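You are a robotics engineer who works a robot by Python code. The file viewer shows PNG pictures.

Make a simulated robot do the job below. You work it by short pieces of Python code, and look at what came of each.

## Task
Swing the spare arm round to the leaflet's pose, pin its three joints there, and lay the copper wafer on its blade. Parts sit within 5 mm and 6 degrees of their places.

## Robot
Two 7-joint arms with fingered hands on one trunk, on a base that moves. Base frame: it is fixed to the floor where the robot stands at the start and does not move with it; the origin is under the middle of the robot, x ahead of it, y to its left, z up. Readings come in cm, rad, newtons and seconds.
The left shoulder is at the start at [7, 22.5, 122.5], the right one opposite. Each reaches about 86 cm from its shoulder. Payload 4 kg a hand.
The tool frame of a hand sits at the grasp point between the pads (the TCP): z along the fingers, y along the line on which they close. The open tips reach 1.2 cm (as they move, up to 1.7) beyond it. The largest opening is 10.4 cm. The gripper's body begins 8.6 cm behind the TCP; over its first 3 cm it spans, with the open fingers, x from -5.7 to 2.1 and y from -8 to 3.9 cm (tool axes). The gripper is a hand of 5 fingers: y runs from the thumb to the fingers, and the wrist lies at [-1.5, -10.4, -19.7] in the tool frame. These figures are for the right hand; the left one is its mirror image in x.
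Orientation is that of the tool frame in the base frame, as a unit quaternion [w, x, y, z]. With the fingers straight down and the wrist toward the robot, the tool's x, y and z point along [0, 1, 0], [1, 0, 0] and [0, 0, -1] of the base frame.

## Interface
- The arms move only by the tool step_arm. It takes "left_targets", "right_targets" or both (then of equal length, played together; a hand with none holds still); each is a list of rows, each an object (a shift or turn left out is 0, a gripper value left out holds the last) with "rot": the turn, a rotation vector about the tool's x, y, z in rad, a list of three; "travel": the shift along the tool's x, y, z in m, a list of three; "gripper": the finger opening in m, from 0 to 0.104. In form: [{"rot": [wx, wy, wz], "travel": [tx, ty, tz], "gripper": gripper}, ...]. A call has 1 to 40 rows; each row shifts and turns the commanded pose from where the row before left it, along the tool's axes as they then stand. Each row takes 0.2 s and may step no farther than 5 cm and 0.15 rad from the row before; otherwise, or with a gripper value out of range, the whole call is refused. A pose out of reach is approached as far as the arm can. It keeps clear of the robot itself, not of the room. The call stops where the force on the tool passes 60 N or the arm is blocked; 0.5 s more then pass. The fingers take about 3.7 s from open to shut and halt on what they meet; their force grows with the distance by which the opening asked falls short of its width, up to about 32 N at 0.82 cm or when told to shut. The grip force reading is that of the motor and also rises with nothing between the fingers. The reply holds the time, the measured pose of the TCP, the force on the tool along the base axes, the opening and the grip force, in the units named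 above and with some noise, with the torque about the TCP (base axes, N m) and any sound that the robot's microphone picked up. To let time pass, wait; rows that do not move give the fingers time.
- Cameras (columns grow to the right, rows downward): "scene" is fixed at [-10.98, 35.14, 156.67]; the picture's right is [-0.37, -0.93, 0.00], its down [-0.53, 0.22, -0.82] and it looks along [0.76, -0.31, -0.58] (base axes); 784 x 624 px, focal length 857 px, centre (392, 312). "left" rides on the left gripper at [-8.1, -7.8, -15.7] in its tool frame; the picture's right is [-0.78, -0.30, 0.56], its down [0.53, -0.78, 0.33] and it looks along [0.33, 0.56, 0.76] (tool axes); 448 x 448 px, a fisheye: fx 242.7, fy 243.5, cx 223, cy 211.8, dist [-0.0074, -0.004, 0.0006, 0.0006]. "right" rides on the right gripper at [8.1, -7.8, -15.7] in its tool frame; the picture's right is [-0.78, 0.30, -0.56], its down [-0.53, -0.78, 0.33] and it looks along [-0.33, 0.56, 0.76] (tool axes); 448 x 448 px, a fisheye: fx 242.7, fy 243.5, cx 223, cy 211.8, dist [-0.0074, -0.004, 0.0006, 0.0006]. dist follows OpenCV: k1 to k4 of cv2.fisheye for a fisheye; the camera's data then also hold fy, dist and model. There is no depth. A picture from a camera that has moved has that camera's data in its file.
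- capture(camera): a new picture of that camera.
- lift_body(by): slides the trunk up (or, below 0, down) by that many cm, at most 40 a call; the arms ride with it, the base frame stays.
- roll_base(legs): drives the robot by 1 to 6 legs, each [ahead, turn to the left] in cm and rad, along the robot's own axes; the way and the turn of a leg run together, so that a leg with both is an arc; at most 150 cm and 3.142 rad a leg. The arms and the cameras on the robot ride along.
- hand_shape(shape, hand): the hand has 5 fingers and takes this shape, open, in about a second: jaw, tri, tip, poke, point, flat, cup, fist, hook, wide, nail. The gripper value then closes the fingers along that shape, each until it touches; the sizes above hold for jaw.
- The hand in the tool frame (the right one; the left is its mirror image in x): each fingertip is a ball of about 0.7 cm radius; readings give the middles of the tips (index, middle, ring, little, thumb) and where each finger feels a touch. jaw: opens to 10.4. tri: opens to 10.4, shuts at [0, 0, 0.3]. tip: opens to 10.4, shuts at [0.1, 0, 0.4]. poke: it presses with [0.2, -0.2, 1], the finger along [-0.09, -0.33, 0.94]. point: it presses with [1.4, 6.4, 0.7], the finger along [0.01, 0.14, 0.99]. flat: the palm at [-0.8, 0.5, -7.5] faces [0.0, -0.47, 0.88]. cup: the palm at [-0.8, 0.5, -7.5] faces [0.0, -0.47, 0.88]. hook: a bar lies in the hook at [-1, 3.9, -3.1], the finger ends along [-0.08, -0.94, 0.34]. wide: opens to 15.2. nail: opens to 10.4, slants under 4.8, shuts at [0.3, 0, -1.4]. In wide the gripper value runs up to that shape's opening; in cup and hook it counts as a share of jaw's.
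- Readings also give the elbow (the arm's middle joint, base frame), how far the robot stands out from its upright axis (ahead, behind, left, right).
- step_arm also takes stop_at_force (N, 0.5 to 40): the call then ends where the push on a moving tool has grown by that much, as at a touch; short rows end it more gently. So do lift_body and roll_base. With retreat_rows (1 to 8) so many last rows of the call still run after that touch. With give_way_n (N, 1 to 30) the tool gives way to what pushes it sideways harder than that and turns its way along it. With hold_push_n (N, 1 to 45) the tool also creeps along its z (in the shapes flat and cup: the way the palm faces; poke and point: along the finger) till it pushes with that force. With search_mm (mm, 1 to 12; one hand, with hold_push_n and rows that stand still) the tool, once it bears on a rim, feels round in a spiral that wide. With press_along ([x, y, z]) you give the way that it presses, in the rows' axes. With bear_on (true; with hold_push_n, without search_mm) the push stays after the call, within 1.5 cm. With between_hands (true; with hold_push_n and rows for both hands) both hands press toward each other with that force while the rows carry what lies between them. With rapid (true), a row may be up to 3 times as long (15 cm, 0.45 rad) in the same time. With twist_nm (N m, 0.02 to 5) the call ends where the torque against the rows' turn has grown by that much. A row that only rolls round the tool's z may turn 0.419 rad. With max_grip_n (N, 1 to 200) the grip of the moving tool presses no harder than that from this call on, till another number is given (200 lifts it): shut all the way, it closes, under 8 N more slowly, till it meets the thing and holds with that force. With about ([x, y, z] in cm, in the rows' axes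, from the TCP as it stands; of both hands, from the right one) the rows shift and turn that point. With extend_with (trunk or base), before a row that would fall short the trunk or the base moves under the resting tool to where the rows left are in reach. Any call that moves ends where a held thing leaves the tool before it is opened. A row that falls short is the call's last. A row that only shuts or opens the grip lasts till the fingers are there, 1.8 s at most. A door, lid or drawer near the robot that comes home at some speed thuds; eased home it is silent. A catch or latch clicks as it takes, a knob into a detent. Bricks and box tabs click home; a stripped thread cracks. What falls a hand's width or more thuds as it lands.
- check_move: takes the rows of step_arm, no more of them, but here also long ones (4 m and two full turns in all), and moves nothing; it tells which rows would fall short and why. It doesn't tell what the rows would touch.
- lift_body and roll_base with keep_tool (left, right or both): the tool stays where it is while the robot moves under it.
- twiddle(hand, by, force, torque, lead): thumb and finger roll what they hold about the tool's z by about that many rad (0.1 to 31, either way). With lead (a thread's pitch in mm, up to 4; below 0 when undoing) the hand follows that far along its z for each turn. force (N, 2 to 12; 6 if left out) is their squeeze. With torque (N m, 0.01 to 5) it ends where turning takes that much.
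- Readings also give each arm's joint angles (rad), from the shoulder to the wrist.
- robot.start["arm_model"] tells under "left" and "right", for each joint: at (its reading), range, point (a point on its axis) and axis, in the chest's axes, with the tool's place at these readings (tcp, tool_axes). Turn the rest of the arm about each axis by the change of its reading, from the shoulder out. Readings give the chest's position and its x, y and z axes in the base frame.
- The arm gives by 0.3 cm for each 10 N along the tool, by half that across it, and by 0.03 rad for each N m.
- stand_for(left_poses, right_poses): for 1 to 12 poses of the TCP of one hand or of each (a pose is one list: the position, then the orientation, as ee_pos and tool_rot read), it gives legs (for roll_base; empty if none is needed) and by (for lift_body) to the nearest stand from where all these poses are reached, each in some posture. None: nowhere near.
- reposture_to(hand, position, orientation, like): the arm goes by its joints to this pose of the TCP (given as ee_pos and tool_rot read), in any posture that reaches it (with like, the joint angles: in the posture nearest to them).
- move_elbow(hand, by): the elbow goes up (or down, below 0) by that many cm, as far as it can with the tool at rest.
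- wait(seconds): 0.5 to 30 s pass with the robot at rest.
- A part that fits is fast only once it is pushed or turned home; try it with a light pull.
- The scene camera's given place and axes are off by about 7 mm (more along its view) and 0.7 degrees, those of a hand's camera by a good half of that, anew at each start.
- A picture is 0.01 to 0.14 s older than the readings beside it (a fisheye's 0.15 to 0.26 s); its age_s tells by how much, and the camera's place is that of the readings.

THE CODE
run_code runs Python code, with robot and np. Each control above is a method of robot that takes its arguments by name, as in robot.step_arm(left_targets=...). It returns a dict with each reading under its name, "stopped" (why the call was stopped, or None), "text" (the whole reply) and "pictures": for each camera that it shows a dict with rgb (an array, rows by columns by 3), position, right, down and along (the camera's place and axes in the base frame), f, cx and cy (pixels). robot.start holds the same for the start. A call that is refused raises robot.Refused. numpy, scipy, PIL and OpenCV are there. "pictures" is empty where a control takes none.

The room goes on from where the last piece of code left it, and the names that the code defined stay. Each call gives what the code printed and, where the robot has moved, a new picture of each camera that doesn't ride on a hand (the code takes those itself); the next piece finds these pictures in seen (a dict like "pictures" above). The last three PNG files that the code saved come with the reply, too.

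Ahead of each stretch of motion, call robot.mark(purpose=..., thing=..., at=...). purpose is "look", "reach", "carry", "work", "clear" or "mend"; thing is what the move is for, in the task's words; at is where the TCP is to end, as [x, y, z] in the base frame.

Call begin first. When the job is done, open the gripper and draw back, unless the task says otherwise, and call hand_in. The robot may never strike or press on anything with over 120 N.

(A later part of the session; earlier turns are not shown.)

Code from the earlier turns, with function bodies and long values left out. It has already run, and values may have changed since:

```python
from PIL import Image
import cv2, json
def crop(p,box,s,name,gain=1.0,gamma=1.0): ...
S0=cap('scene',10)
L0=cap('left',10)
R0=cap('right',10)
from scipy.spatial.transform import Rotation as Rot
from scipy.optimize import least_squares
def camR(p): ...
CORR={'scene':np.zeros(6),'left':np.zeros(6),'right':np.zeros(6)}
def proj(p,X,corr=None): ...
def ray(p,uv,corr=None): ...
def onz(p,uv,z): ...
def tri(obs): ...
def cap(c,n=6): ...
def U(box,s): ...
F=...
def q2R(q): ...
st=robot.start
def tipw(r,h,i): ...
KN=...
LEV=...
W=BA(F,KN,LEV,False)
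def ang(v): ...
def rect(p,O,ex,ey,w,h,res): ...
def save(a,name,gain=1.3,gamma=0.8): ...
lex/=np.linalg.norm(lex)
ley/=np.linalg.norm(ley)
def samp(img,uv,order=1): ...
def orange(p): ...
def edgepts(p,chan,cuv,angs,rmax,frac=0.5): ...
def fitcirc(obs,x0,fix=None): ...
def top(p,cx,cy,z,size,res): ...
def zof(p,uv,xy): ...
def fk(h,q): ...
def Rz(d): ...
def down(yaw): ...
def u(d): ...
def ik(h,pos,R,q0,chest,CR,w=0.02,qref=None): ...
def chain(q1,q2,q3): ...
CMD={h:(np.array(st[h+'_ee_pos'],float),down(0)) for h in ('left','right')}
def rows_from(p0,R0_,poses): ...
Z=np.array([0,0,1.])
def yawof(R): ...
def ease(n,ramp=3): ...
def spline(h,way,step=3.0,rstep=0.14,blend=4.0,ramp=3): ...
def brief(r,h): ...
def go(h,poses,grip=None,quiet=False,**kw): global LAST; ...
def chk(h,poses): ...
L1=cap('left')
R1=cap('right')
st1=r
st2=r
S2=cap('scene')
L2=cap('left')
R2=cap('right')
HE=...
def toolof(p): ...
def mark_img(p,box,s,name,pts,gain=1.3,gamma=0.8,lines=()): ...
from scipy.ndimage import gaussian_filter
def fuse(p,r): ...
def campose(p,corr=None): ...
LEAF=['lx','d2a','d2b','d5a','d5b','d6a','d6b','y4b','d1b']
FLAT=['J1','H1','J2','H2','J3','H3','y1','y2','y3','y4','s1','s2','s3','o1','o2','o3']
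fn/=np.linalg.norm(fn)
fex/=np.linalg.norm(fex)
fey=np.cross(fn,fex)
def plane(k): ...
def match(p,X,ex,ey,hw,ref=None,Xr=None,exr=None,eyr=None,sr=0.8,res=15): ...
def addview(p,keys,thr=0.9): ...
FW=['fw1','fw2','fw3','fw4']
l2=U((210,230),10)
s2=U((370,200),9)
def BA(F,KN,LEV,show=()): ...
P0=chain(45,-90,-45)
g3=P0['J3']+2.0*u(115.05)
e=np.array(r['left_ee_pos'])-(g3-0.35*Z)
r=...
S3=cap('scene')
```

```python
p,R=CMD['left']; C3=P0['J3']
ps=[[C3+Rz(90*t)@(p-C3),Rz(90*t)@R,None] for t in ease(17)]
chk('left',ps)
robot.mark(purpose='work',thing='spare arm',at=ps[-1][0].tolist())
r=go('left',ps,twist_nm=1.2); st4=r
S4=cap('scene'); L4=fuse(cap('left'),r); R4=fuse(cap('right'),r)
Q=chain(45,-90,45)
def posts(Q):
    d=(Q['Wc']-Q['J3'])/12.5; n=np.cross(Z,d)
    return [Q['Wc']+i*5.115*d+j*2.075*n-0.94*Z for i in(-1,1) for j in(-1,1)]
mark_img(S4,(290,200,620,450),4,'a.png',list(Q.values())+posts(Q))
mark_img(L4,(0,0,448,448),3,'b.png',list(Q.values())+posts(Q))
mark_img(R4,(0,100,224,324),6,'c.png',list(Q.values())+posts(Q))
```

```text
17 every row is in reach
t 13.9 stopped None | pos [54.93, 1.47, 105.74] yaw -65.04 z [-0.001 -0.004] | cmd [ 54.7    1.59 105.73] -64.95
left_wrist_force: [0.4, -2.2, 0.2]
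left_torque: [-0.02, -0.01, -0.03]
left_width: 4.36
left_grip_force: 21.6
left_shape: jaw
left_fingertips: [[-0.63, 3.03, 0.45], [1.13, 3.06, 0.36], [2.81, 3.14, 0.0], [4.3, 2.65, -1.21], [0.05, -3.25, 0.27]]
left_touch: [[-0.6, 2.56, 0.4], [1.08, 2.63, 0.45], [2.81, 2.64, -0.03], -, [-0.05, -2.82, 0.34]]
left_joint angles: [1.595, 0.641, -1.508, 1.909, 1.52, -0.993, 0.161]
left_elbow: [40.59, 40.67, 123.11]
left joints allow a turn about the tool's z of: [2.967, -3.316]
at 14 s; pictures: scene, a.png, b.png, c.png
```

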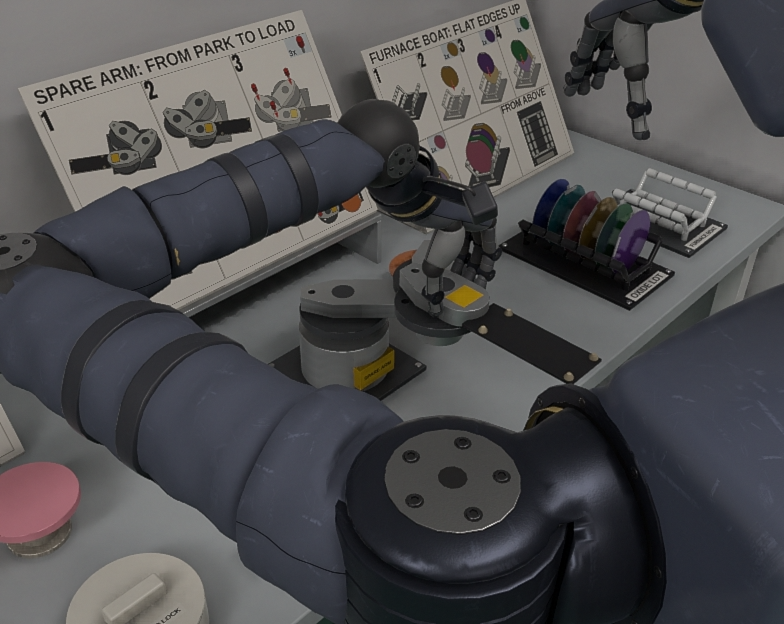

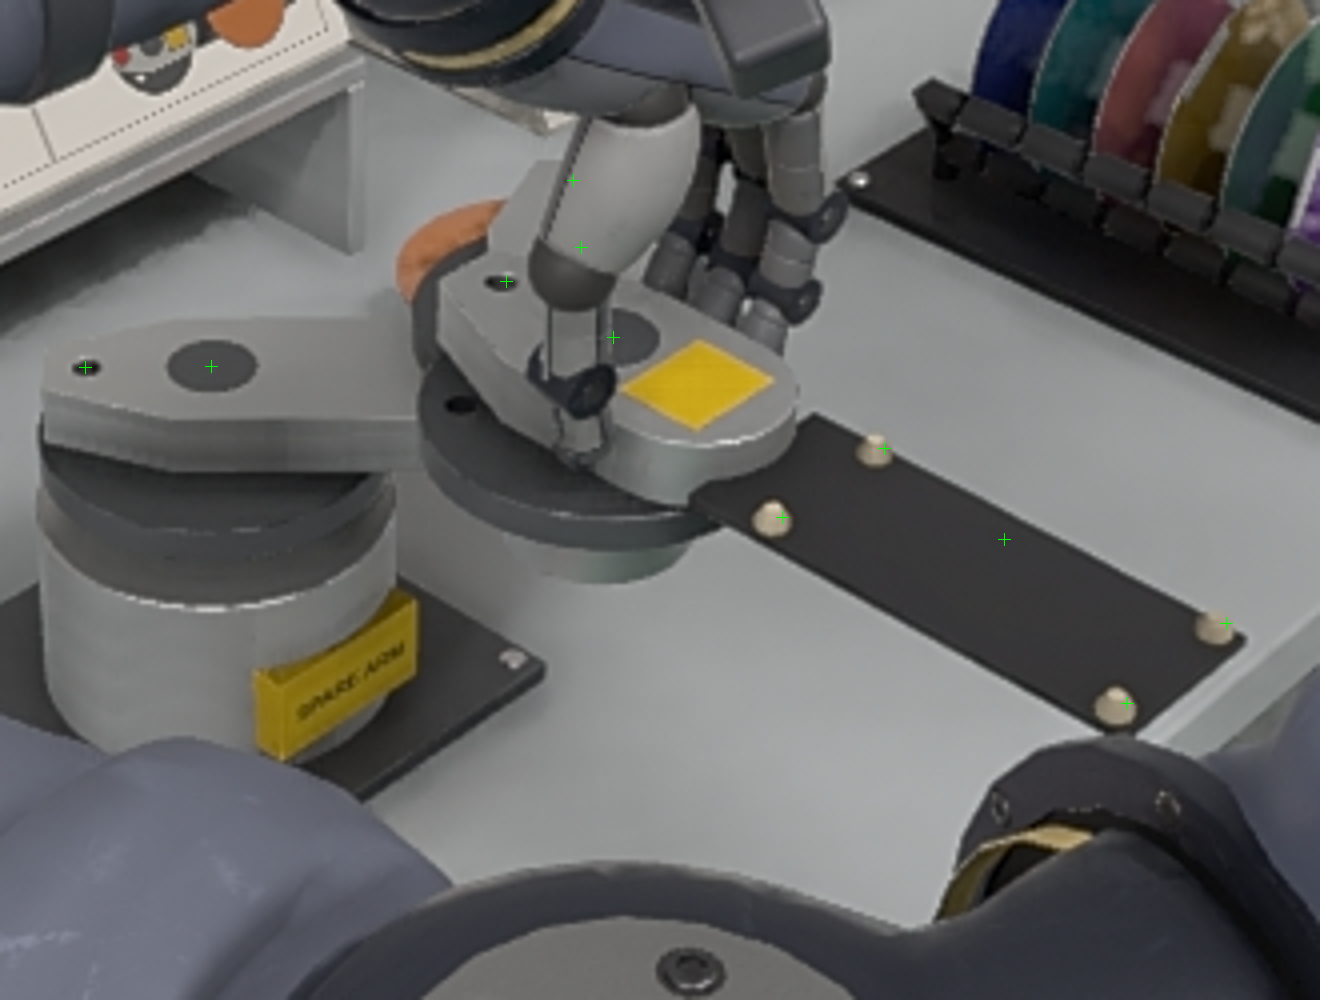

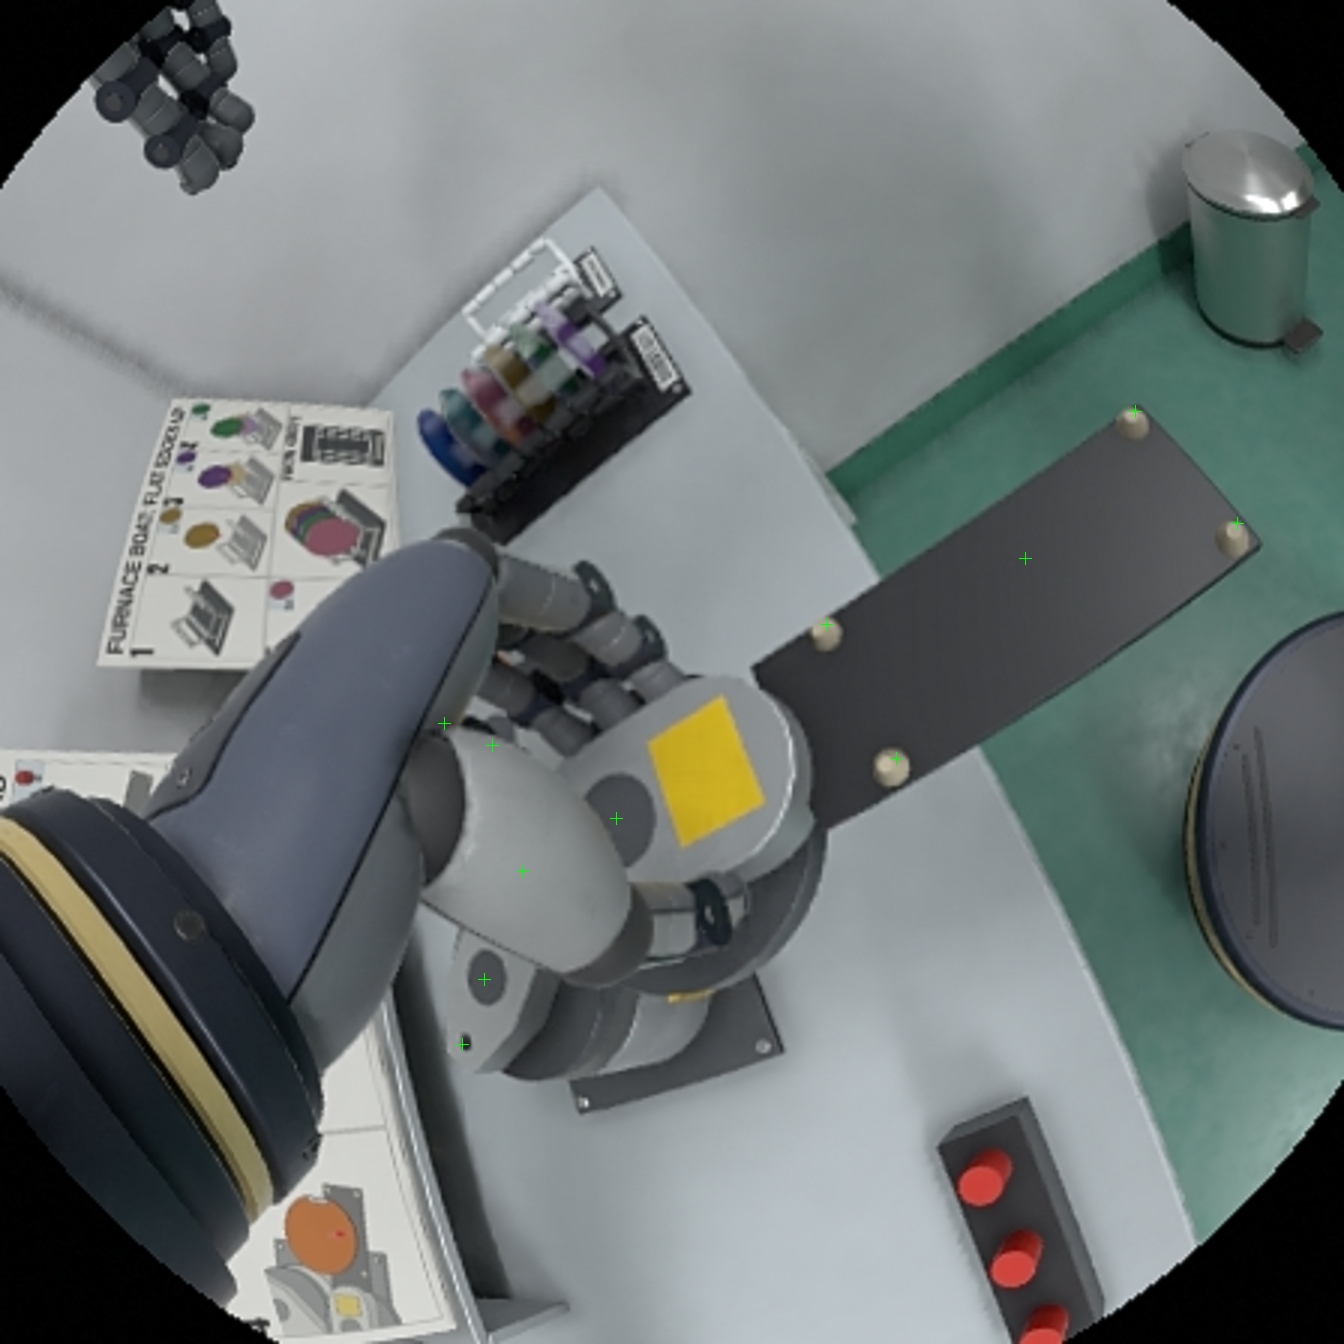

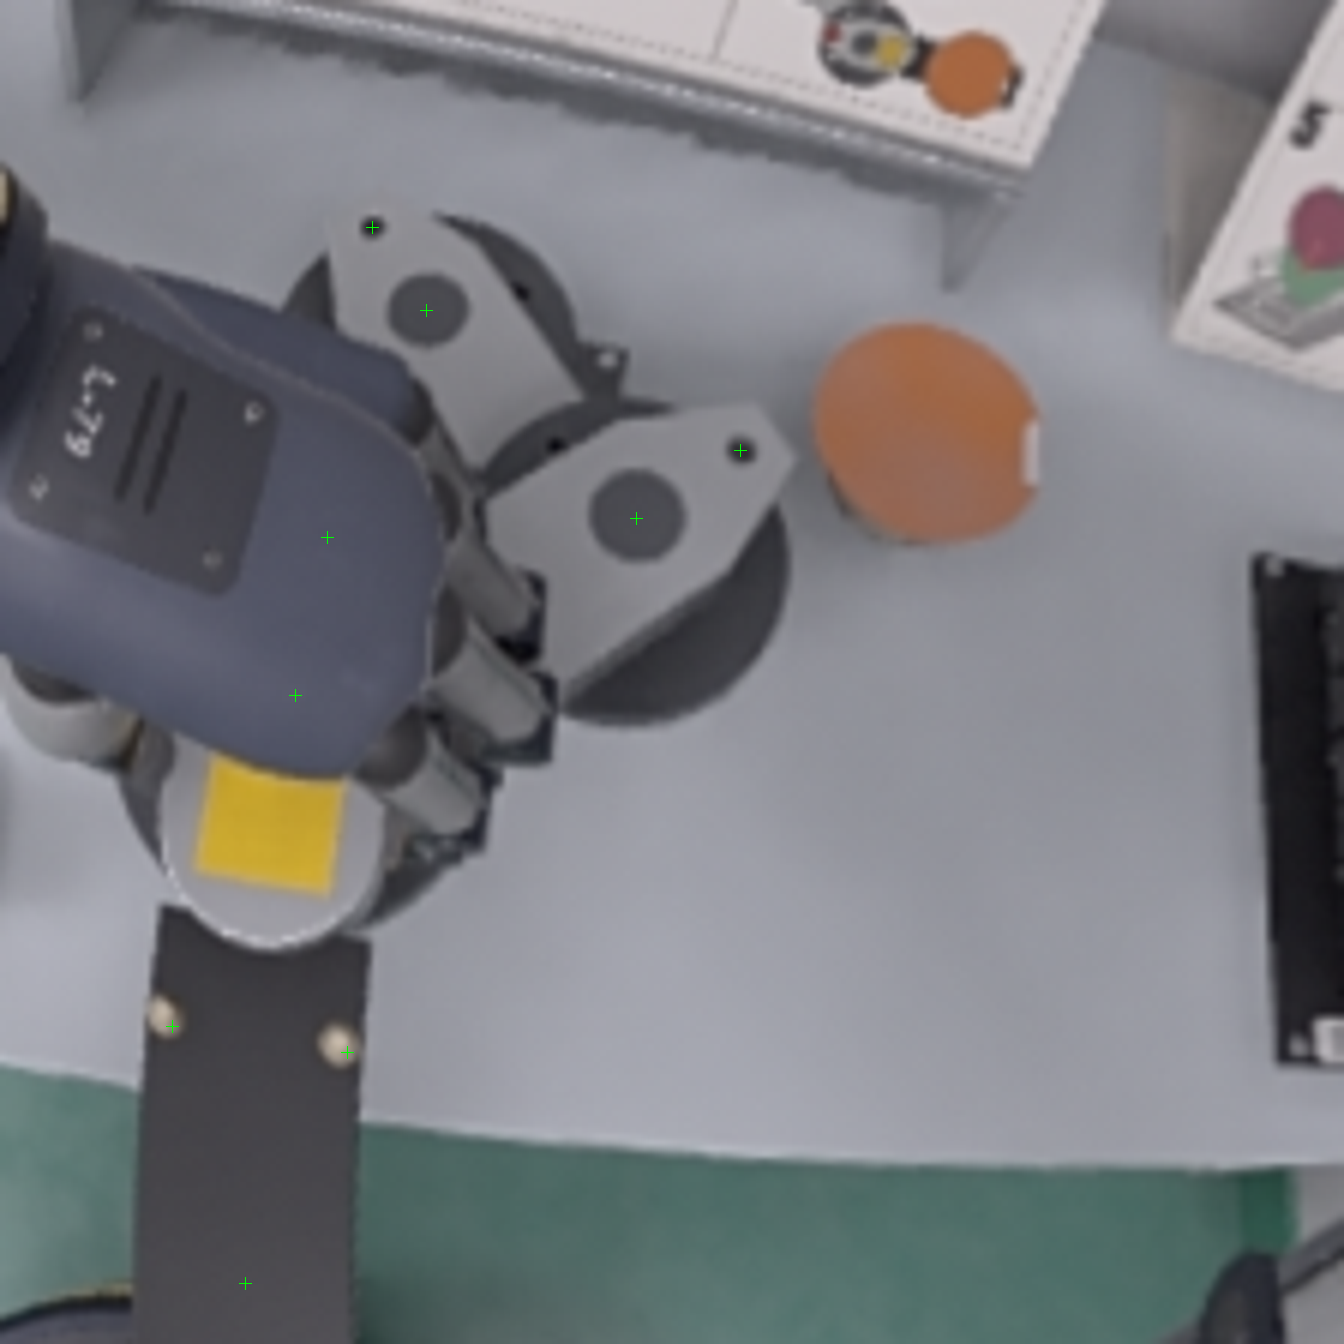

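```python
from scipy.ndimage import label as cclabel
def blob(p,X,kind,hw=1.0,res=30,dbg=False):
    a_=rect(p,X+[-hw,-hw,0],[1,0,0],[0,1,0],2*hw,2*hw,res); n=a_.shape[0]
    if kind=='post': v=a_[...,0]; m=v>(np.percentile(v,25)*0.6+0.4*np.percentile(v[n//4:-n//4,n//4:-n//4],90)); m&=(gaussian_filter(a_[...,0]-a_[...,2],2)>4)
    elif kind=='dark': v=a_.mean(2); m=v<(np.percentile(v,75)+np.percentile(v[n//4:-n//4,n//4:-n//4],12))/2
    elif kind=='yellow': v=a_[...,0]-a_[...,2]; m=v>np.percentile(v,92)/2
    lab,k=cclabel(m); best=None
    for i in range(1,k+1):
        jj,ii=np.nonzero(lab==i)
        if len(ii)<0.08*res*res: continue
        c_=np.array([(ii.mean()+.5)/res-hw,(jj.mean()+.5)/res-hw,0])
        if best is None or np.linalg.norm(c_)<np.linalg.norm(best[0]): best=(c_,2*np.sqrt(len(ii)/np.pi)/res)
    return X+best[0],best[1]
def feats(Q):
    d={f'p{i}':(x,'post',1.0) for i,x in enumerate(posts(Q))}
    d['Y']=(Q['J3']+(Q['Wc']-Q['J3'])*3.1/12.5,'yellow',2.8)
    for k in ('H1','H2','H3'): d[k]=(Q[k],'dark',0.9)
    for k in ('J1','J2','J3'): d[k]=(Q[k],'dark',2.0)
    return d
def measure(p,q,keys):
    f=feats(chain(*q)); out={}
    for k in keys:
        X,dia=blob(p,*f[k]); out[k]=X; print(' ',k,X.round(2),(X-f[k][0])[:2].round(2),round(dia,2))
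    s=least_squares(lambda x:np.r_[np.concatenate([(feats(chain(*x))[k][0]-out[k])[:2] for k in keys]),1e-3*(x-np.array(q))],np.array(q,float))
    print(p['name'],'q',s.x.round(2),'rms',np.sqrt((s.fun**2).mean()).round(3)); return s.x,out
measure(S0,(45,-90,-45),['p0','p1','p2','p3','Y','H1','H2','H3','J1','J2','J3'])
measure(S4,(45,-90,45),['p0','p1','p2','p3','Y','H1','H3','J1'])
measure(R4,(45,-90,45),['p0','p1','H1','H2','J2','J1'])
measure(L4,(45,-90,45),['p0','p1','p2','p3','Y','J1']);
```

```text
p0 [ 55.28  10.   105.14] [ 0.02 -0.  ] 1.19
  p1 [ 51.4    8.24 105.14] [-0.1  -0.01] 1.07
  p2 [ 50.88  19.25 105.14] [-0.05 -0.02] 1.13
  p3 [ 47.06  17.51 105.14] [-0.11  0.  ] 1.07
  Y [ 55.14   5.26 106.08] [-0.05  0.02] 3.2
  H1 [71.79 12.56 97.68] [-0.11 -0.03] 0.82
  H2 [ 70.29  -2.57 101.88] [-0.13  0.05] 0.8
  H3 [ 57.95  -0.93 106.08] [-0.16  0.08] 0.82
  J1 [70.59  9.   97.68] [-0.01 -0.02] 2.78
  J2 [ 66.8   -1.3  101.88] [-0.05  0.02] 2.79
  J3 [ 56.45   2.46 106.08] [-0.05  0.03] 2.8
scene q [ 44.61 -89.54 -45.1 ] rms 0.044
  p0 [ 48.95   1.44 105.14] [0.01 0.26] 1.1
  p1 [ 50.73  -2.41 105.14] [0.04 0.17] 1.12
  p2 [ 39.64  -2.83 105.14] [-0.03  0.32] 1.08
  p3 [ 41.4   -6.68 105.14] [-0.03  0.23] 1.04
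  Y [ 53.72   1.3  106.08] [0.02 0.18] 3.2
  H1 [71.79 12.57 97.68] [-0.11 -0.03] 0.82
  H3 [ 59.89   4.23 106.08] [-0.06  0.19] 0.81
  J1 [70.57  9.   97.68] [-0.03 -0.02] 2.78
scene q [ 44.74 -90.66  45.64] rms 0.043
  p0 [ 48.99   1.47 105.14] [0.05 0.29] 0.79
  p1 [ 50.72  -2.35 105.14] [0.02 0.22] 0.82
  H1 [71.89 12.53 97.68] [-0.01 -0.06] 0.8
  H2 [ 70.43  -2.67 101.88] [ 0.01 -0.06] 0.83
  J2 [ 66.93  -1.3  101.88] [0.08 0.02] 2.76
  J1 [70.64  8.97 97.68] [ 0.03 -0.05] 2.73
right q [ 45.22 -91.02  44.75] rms 0.028
  p0 [ 49.03   1.41 105.14] [0.09 0.22] 0.85
  p1 [ 50.73  -2.34 105.14] [0.03 0.23] 0.84
  p2 [ 39.77  -2.81 105.14] [0.09 0.34] 0.7
  p3 [ 41.47  -6.57 105.14] [0.04 0.33] 0.7
  Y [ 53.78   1.29 106.08] [0.08 0.17] 3.19
  J1 [70.42  8.92 97.68] [-0.18 -0.1 ] 2.77
left q [ 45.28 -91.25  45.37] rms 0.056
at 14 s; pictures: none, as the robot has not moved
```

```python
save(top(R0,64,0,101.88,16,50),'c.png')
g2=P0['J2']+2.3*u(159.1)
robot.mark(purpose='reach',thing='spare arm',at=(g2-0.35*Z).tolist())
p,R=CMD['left']
ps=spline('left',[(p+3.2*Z,-66),(g2+7.0*Z,-110.9),(g2+1.8*Z,-110.9)],step=2.2,blend=1.6,ramp=2)
chk('left',ps); print(np.array([q[0] for q in ps]).round(1))
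r=go('left',[[p,R,7.4]],quiet=True); print(r['left_width'],r['left_ee_pos'])
S5=cap('scene'); measure(S5,(45,-90,45),['p0','p1','p2','p3','Y','H1','J1'])
r=go('left',ps); st6=r
S6=cap('scene'); L6=fuse(cap('left'),r); R6=fuse(cap('right'),r)
mark_img(L6,(0,0,448,448),3,'b.png',list(Q.values())+posts(Q))
```

```text
11 every row is in reach
[[ 54.7   1.6 106.5]
 [ 54.8   1.6 108.2]
 [ 56.3   1.3 108.9]
 [ 58.    0.9 108.9]
 [ 59.7   0.6 108.9]
 [ 61.3   0.2 108.9]
 [ 63.   -0.2 108.9]
 [ 64.6  -0.5 108.2]
 [ 64.7  -0.5 106.2]
 [ 64.7  -0.5 104.4]
 [ 64.7  -0.5 103.7]]
7.51 [54.93, 1.49, 105.73]
  p0 [ 48.94   1.45 105.14] [0.   0.26] 1.1
  p1 [ 50.73  -2.41 105.14] [0.03 0.17] 1.13
  p2 [ 39.64  -2.83 105.14] [-0.03  0.32] 1.08
  p3 [ 41.4   -6.68 105.14] [-0.03  0.23] 1.04
  Y [ 53.72   1.31 106.08] [0.02 0.19] 3.2
  H1 [71.79 12.56 97.68] [-0.11 -0.03] 0.82
  J1 [70.58  9.   97.68] [-0.03 -0.02] 2.78
scene q [ 44.94 -90.75  45.33] rms 0.038
t 18.1 stopped None | pos [64.57, -0.61, 103.55] yaw -110.73 z [-0.005 -0.003] | cmd [ 64.7   -0.5  103.68] -110.9
left_wrist_force: [-0.2, -0.6, 0.1]
left_torque: [0.02, -0.01, 0.02]
left_width: 7.51
left_grip_force: 0.0
left_shape: jaw
left_fingertips: [[-0.6, 4.39, 0.44], [1.02, 4.43, 0.43], [2.8, 4.39, 0.08], [4.17, 4.31, -1.32], [0.03, -4.44, 0.31]]
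left_joint angles: [1.473, 0.223, -1.335, 0.979, 1.976, -1.452, -1.197]
left_elbow: [45.46, 27.98, 120.01]
left joints allow a turn about the tool's z of: [0.524, -3.142]
at 18 s; pictures: scene, c.png, b.png
```

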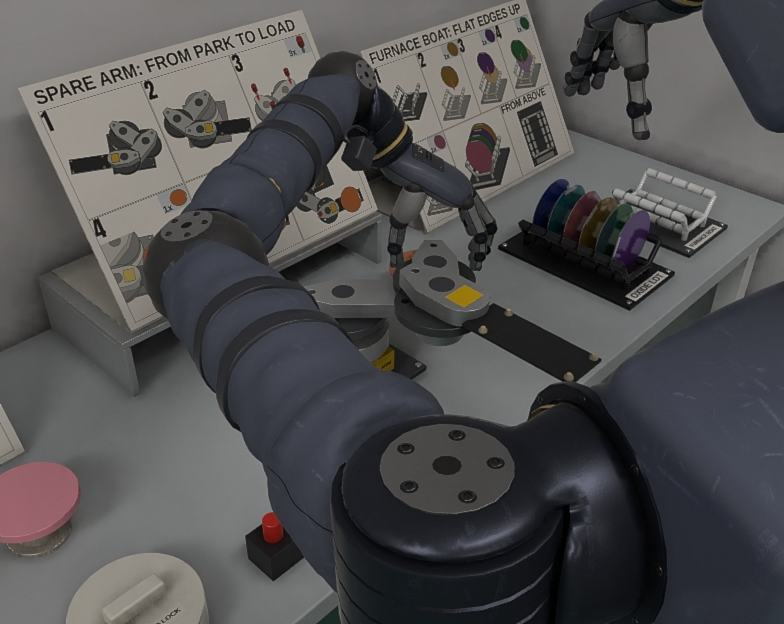

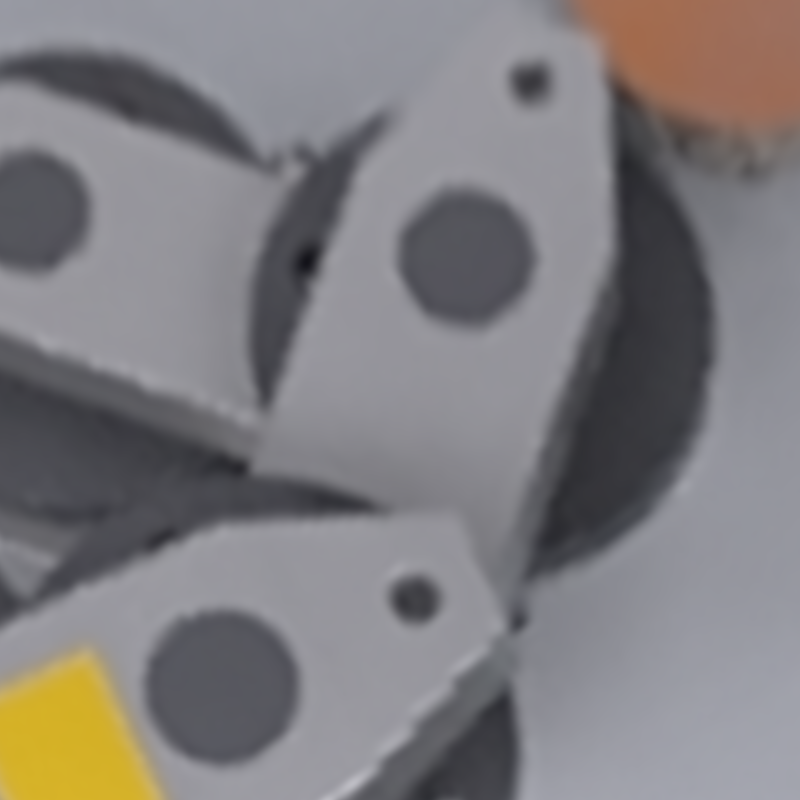

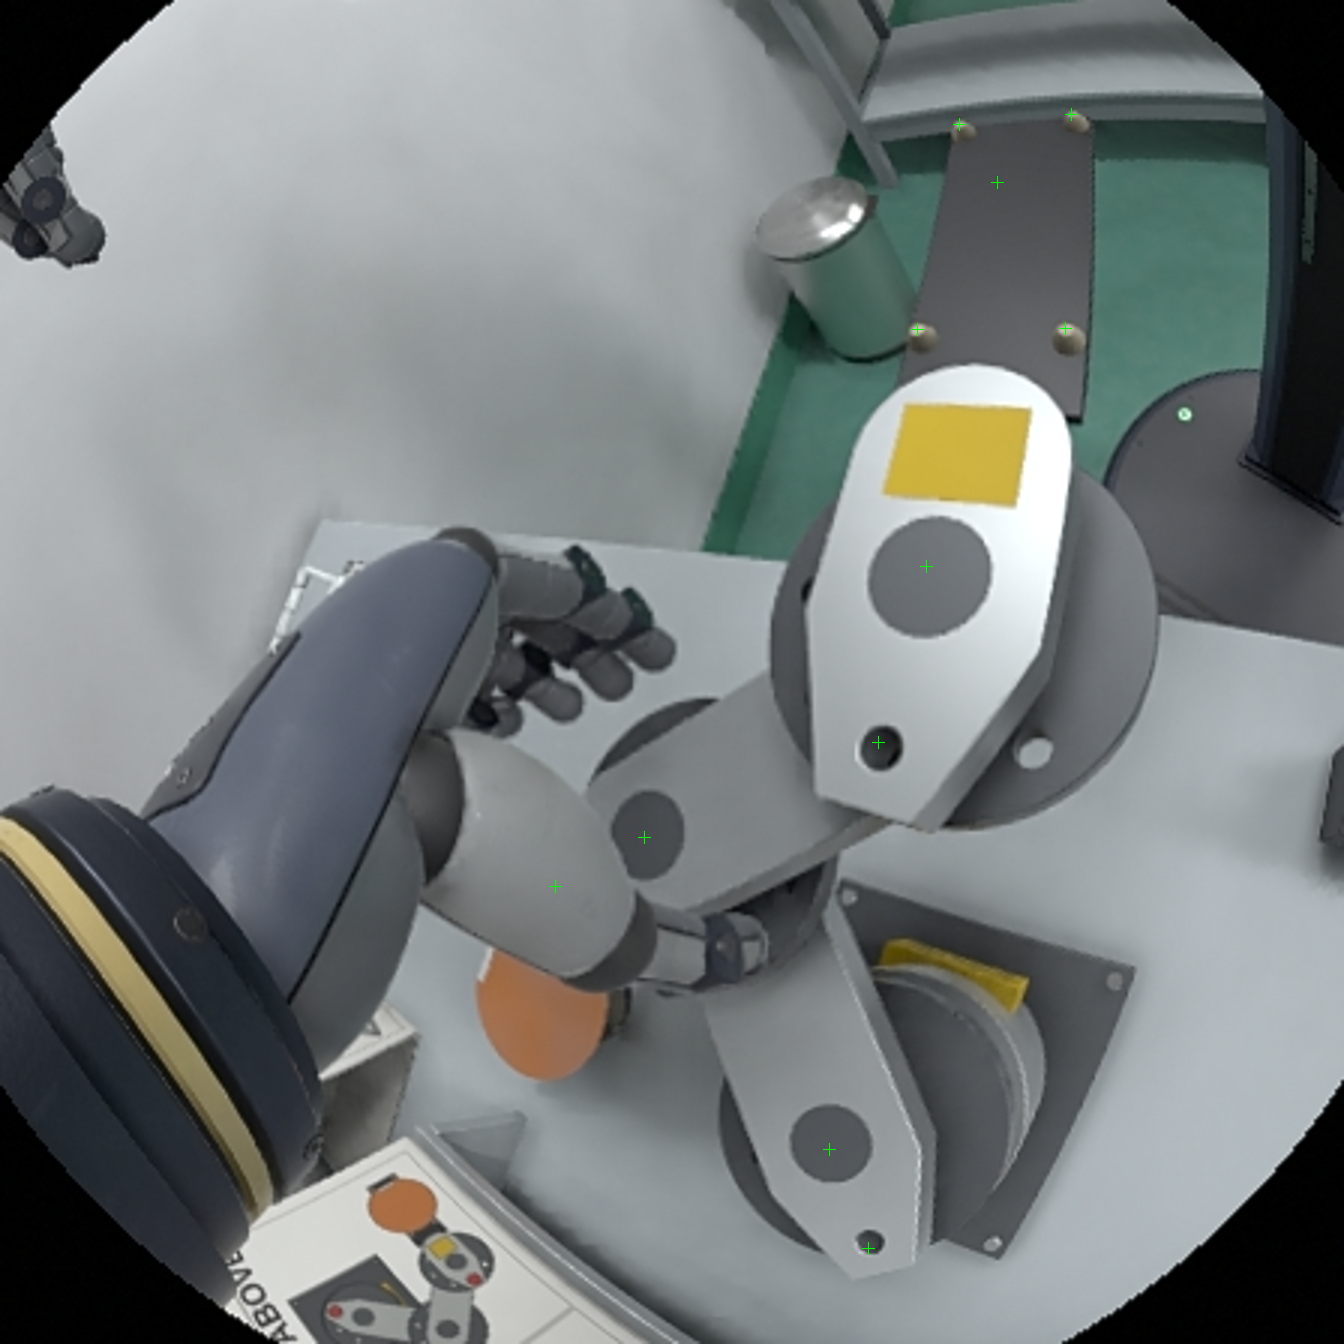

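```python
addview(L4,['J1','H1','s1','s2','y4b','o1','o2','o3']+FW,0.85); addview(L6,['J1','H1','s1','s2','s3','d6a','d6b'],0.85); addview(R4,['J1','H1','J2','o1','o2','d6a','d6b','lx']+FW,0.85)
q6,o6=measure(L6,(45,-91,45.5),['Y','H1','H3','J1','J3'])
q6s,o6s=measure(S6,(45,-91,45.5),['Y','H3','J1','J2','J3'])
for k in ('Y','H3','J3'): F[k+'_6']=[(L6,proj(L6,o6[k])[0]),(S6,proj(S6,o6s[k])[0])]
del F['H3_6']
LEV[2]+=['Y_6','J3_6']
BA(F,KN,LEV,['J1','J2','J3','J3_6','Y_6','pinA','pinC','g1'])
for a_,b_ in [('J1','J2'),('H1','J1'),('J2','J3'),('J2','J3_6'),('J3_6','Y_6'),('p1','p3'),('lBL','lBR')]:
    v=W[b_]-W[a_]; print(a_,b_,np.hypot(*v[:2]).round(2),ang(v).round(2))
print(L6['tcp'],L6['n'],L4['n'])
```

```text
left [('J1', (0.8, -0.3)), ('H1', (0.8, -0.3)), ('s1', (1.0, -0.8)), ('s2', (0.7, -0.4)), ('y4b', (1.5, 0.3)), ('o2', (-1.2, 0.5)), ('fw1', (0.3, 0.8)), ('fw2', (0.1, 0.8)), ('fw3', (0.4, 0.6)), ('fw4', (0.0, 0.8))]
left [('J1', (0.3, -1.4)), ('H1', (0.4, -1.2)), ('s1', (-0.2, -0.7)), ('s2', (-0.2, -0.7)), ('s3', (0.6, -0.6)), ('d6a', (0.9, -0.9))]
right [('J1', (0.2, -0.1)), ('H1', (0.4, -0.3)), ('J2', (0.3, -0.6)), ('o2', (0.4, -0.6)), ('d6a', (0.2, 0.0)), ('d6b', (0.2, 0.0)), ('lx', (0.1, 0.1)), ('fw1', (0.0, 0.0)), ('fw2', (-0.0, 0.0)), ('fw3', (0.1, 0.0)), ('fw4', (-0.2, -0.1))]
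  Y [ 53.88   1.33 106.08] [0.12 0.  ] 3.14
  H1 [71.68 12.46 97.68] [-0.22 -0.13] 0.9
  H3 [ 59.99   4.18 106.08] [-0.05 -0.01] 0.9
  J1 [70.46  8.91 97.68] [-0.14 -0.11] 2.77
  J3 [ 56.65   2.59 106.08] [ 0.07 -0.02] 2.74
left q [ 45.35 -91.39  46.1 ] rms 0.089
  Y [ 53.73   1.31 106.08] [-0.02 -0.01] 3.2
  H3 [ 59.87   4.19 106.08] [-0.16 -0.  ] 0.78
  J1 [70.59  8.99 97.68] [-0.01 -0.03] 2.78
  J2 [ 66.91  -1.37 101.88] [ 0.06 -0.05] 2.7
  J3 [ 56.54   2.6  106.08] [-0.04 -0.01] 2.79
scene q [ 44.84 -90.67  45.93] rms 0.044
scene [ 0.2681  0.338   0.2589 -0.0121 -0.0055 -0.0163] [0.134 0.113 0.149 0.001 0.002 0.001]
left [ 1.242e-01 -4.604e-01 -2.945e-01  2.000e-04 -2.600e-03  5.200e-03] [0.053 0.054 0.076 0.001 0.001 0.001]
right [-1.953e-01 -8.610e-02  3.011e-01 -3.000e-04 -1.900e-03  2.900e-03] [0.082 0.067 0.088 0.002 0.002 0.002]
J1 [70.59  8.99 97.62] [0.08 0.05 0.11]
J2 [ 66.9   -1.33 101.8 ] [0.07 0.05 0.1 ]
J3 [ 56.53   2.41 106.01] [0.05 0.05 0.09]
pinA [48.81 16.9  91.01] [0.06 0.05 0.13]
pinC [45.01 25.02 91.01] [0.06 0.05 0.13]
g1 [69.44 48.05 85.55] [0.14 0.1  0.17]
Y_6 [ 53.81   1.26 105.99] [0.05 0.05 0.09]
J3_6 [ 56.62   2.55 105.99] [0.05 0.05 0.09]
rms 0.64
J1 J2 10.96 -109.69
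H1 J1 3.82 -109.78
J2 J3 11.03 160.18
J2 J3_6 10.98 159.34
J3_6 Y_6 3.09 -155.35
p1 p3 10.22 114.98
lBL lBR 41.88 -64.97
[ 64.52277186  -0.60283102 103.61992877] [-2.60928642e-02  8.76960309e-03 -3.21167943e-02 -8.17130602e-05
 -2.56440119e-04 -6.62665068e-04] [ 0.00139738 -0.01308491 -0.03084515  0.00035299  0.00026058  0.00247756]
at 18 s; pictures: none, as the robot has not moved
```

```python
J1=np.array([70.60,9.0,97.61]); FR=205.1; P0=chain(45,-90,-45); G=chain(-45,90,45)
g2=W['J2']+2.3*u(159.3)
def sync(h,p): 
    CMD[h]=(p['tcp'].copy(),down(yawof(p['Rt'])))
CMD['left']=(L6['tcp'].copy(),CMD['left'][1])
r=go('left',spline('left',[(g2-0.35*Z,-110.8)],step=1.0,ramp=2),stop_at_force=6)
e=np.array(r['left_ee_pos'])-(g2-0.35*Z); print(e)
if not r['stopped'] and np.abs(e).max()<0.3:
    p,R=CMD['left']; r=go('left',[[p,R,3.5],[p,R,3.5]],max_grip_n=24)
S7=cap('scene'); st7=r; L7=fuse(cap('left'),r)
measure(S7,(45,-90.8,45.4),['p0','p1','p2','p3','Y','J1','J3']); measure(L7,(45,-90.8,45.4),['Y','J1','J3']); print(L7['tcp'],yawof(L7['Rt']))
```

```text
t 19.7 stopped None | pos [64.97, -0.44, 101.35] yaw -110.73 z [-0.005 -0.003] | cmd [ 64.75  -0.51 101.45] -110.8
left_wrist_force: [-0.5, -0.1, 0.1]
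left_torque: [0.0, -0.03, -0.01]
left_width: 7.51
left_grip_force: 0.0
left_shape: jaw
left_fingertips: [[-0.6, 4.39, 0.44], [1.02, 4.43, 0.43], [2.8, 4.39, 0.08], [4.17, 4.31, -1.32], [0.03, -4.44, 0.31]]
left_joint angles: [1.461, 0.216, -1.381, 0.949, 1.997, -1.421, -1.239]
left_elbow: [45.59, 27.77, 119.05]
left joints allow a turn about the tool's z of: [0.524, -3.142]
[ 0.22253693  0.07259275 -0.09852596]
t 20.9 stopped None | pos [64.98, -0.64, 101.4] yaw -110.87 z [-0.004 -0.001] | cmd [ 64.75  -0.51 101.45] -110.8
left_wrist_force: [-0.8, -1.7, -0.3]
left_mean force: [-0.28, -1.08, -0.08]
left_torque: [-0.06, 0.02, -0.11]
left_width: 4.64
left_grip_force: 23.9
left_shape: jaw
left_fingertips: [[-0.61, 3.27, 0.4], [1.11, 3.3, 0.37], [2.81, 3.33, -0.02], [4.31, 2.76, -1.18], [-0.03, -3.08, 0.38]]
left_touch: [[-0.57, 2.78, 0.45], [1.1, 2.82, 0.36], [2.85, 2.82, 0.03], -, [0.0, -2.58, 0.34]]
left_joint angles: [1.461, 0.215, -1.379, 0.948, 1.998, -1.422, -1.243]
left_elbow: [45.55, 27.52, 119.19]
left joints allow a turn about the tool's z of: [0.524, -3.142]
  p0 [ 48.98   1.39 105.07] [-0.01  0.04] 1.09
  p1 [ 50.78  -2.44 105.07] [ 0.05 -0.01] 1.14
  p2 [ 39.68  -2.9  105.07] [-0.02  0.03] 1.08
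  p3 [ 41.44  -6.73 105.07] [ 0.01 -0.03] 1.1
  Y [ 53.78   1.27 106.01] [0.03 0.02] 3.21
  J1 [70.61  8.99 97.61] [ 0.01 -0.01] 2.78
  J3 [ 56.59   2.56 106.01] [0.02 0.02] 2.8
scene q [ 45.03 -90.92  45.53] rms 0.02
  Y [ 53.93   1.25 106.01] [ 0.18 -0.  ] 3.19
  J1 [70.69  8.9  97.61] [ 0.09 -0.1 ] 2.8
  J3 [ 56.73   2.52 106.01] [ 0.17 -0.02] 2.78
left q [ 45.88 -91.9   45.36] rms 0.045
[ 65.00205214  -0.6664671  101.48598229] -110.96160179568929
at 21 s; pictures: scene
```

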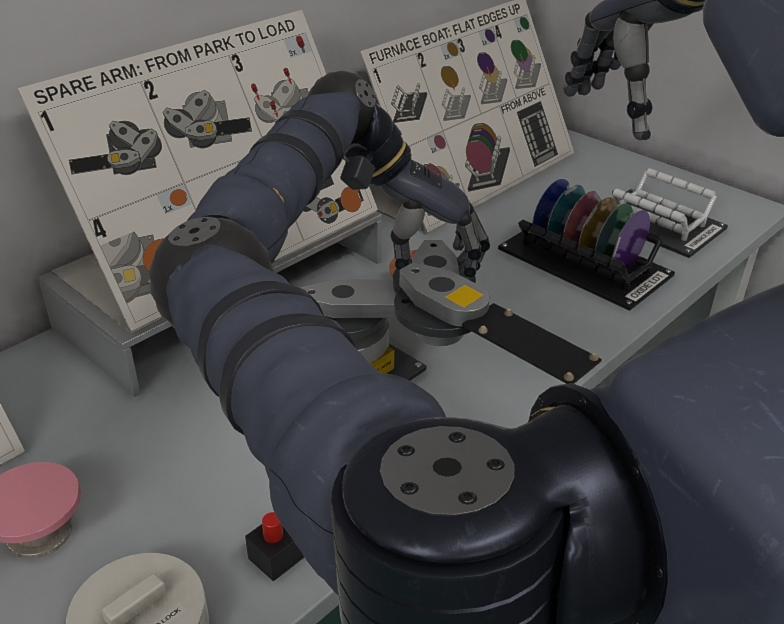

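```python
CMD['left']=(np.array([64.88,-0.56,101.43]),CMD['left'][1])
p,R=CMD['left']; j2s=chain(45.05,0,0)['J2']
ps=[[chain(45.05-90.05*t,0,0)['J2']+Rz(90.9*t)@(p-j2s),Rz(90.9*t)@R,None] for t in ease(24,4)]
chk('left',ps)
robot.mark(purpose='work',thing='spare arm',at=ps[-1][0].tolist())
r=go('left',ps,twist_nm=1.5); st8=r
S8=cap('scene'); L8=fuse(cap('left'),r); R8=fuse(cap('right'),r)
mark_img(S8,(270,180,600,430),4,'a.png',list(G.values())+posts(G))
mark_img(L8,(0,0,448,448),3,'b.png',list(G.values())+posts(G))
mark_img(R8,(0,80,224,304),6,'c.png',list(G.values())+posts(G))
```

```text
24 every row is in reach
t 26.1 stopped None | pos [59.53, 10.7, 101.32] yaw -20.52 z [-0.001 -0.006] | cmd [ 59.5   10.75 101.43] -19.9
left_wrist_force: [0.5, -5.1, 1.7]
left_torque: [-0.05, -0.02, -0.17]
left_width: 4.27
left_grip_force: 24.3
left_shape: jaw
left_fingertips: [[-0.58, 3.14, 0.34], [1.08, 3.16, 0.39], [2.78, 3.15, 0.07], [4.29, 2.56, -1.2], [0.04, -3.2, 0.3]]
left_touch: [[-0.6, 2.68, 0.37], [1.11, 2.65, 0.39], [2.74, 2.63, -0.02], -, [-0.03, -2.66, 0.33]]
left_joint angles: [1.534, 0.78, -1.569, 2.004, 1.014, -1.159, 0.984]
left_elbow: [38.15, 44.34, 121.69]
left joints allow a turn about the tool's z of: [3.491, -2.269]
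at 26 s; pictures: scene, a.png, b.png, c.png
```

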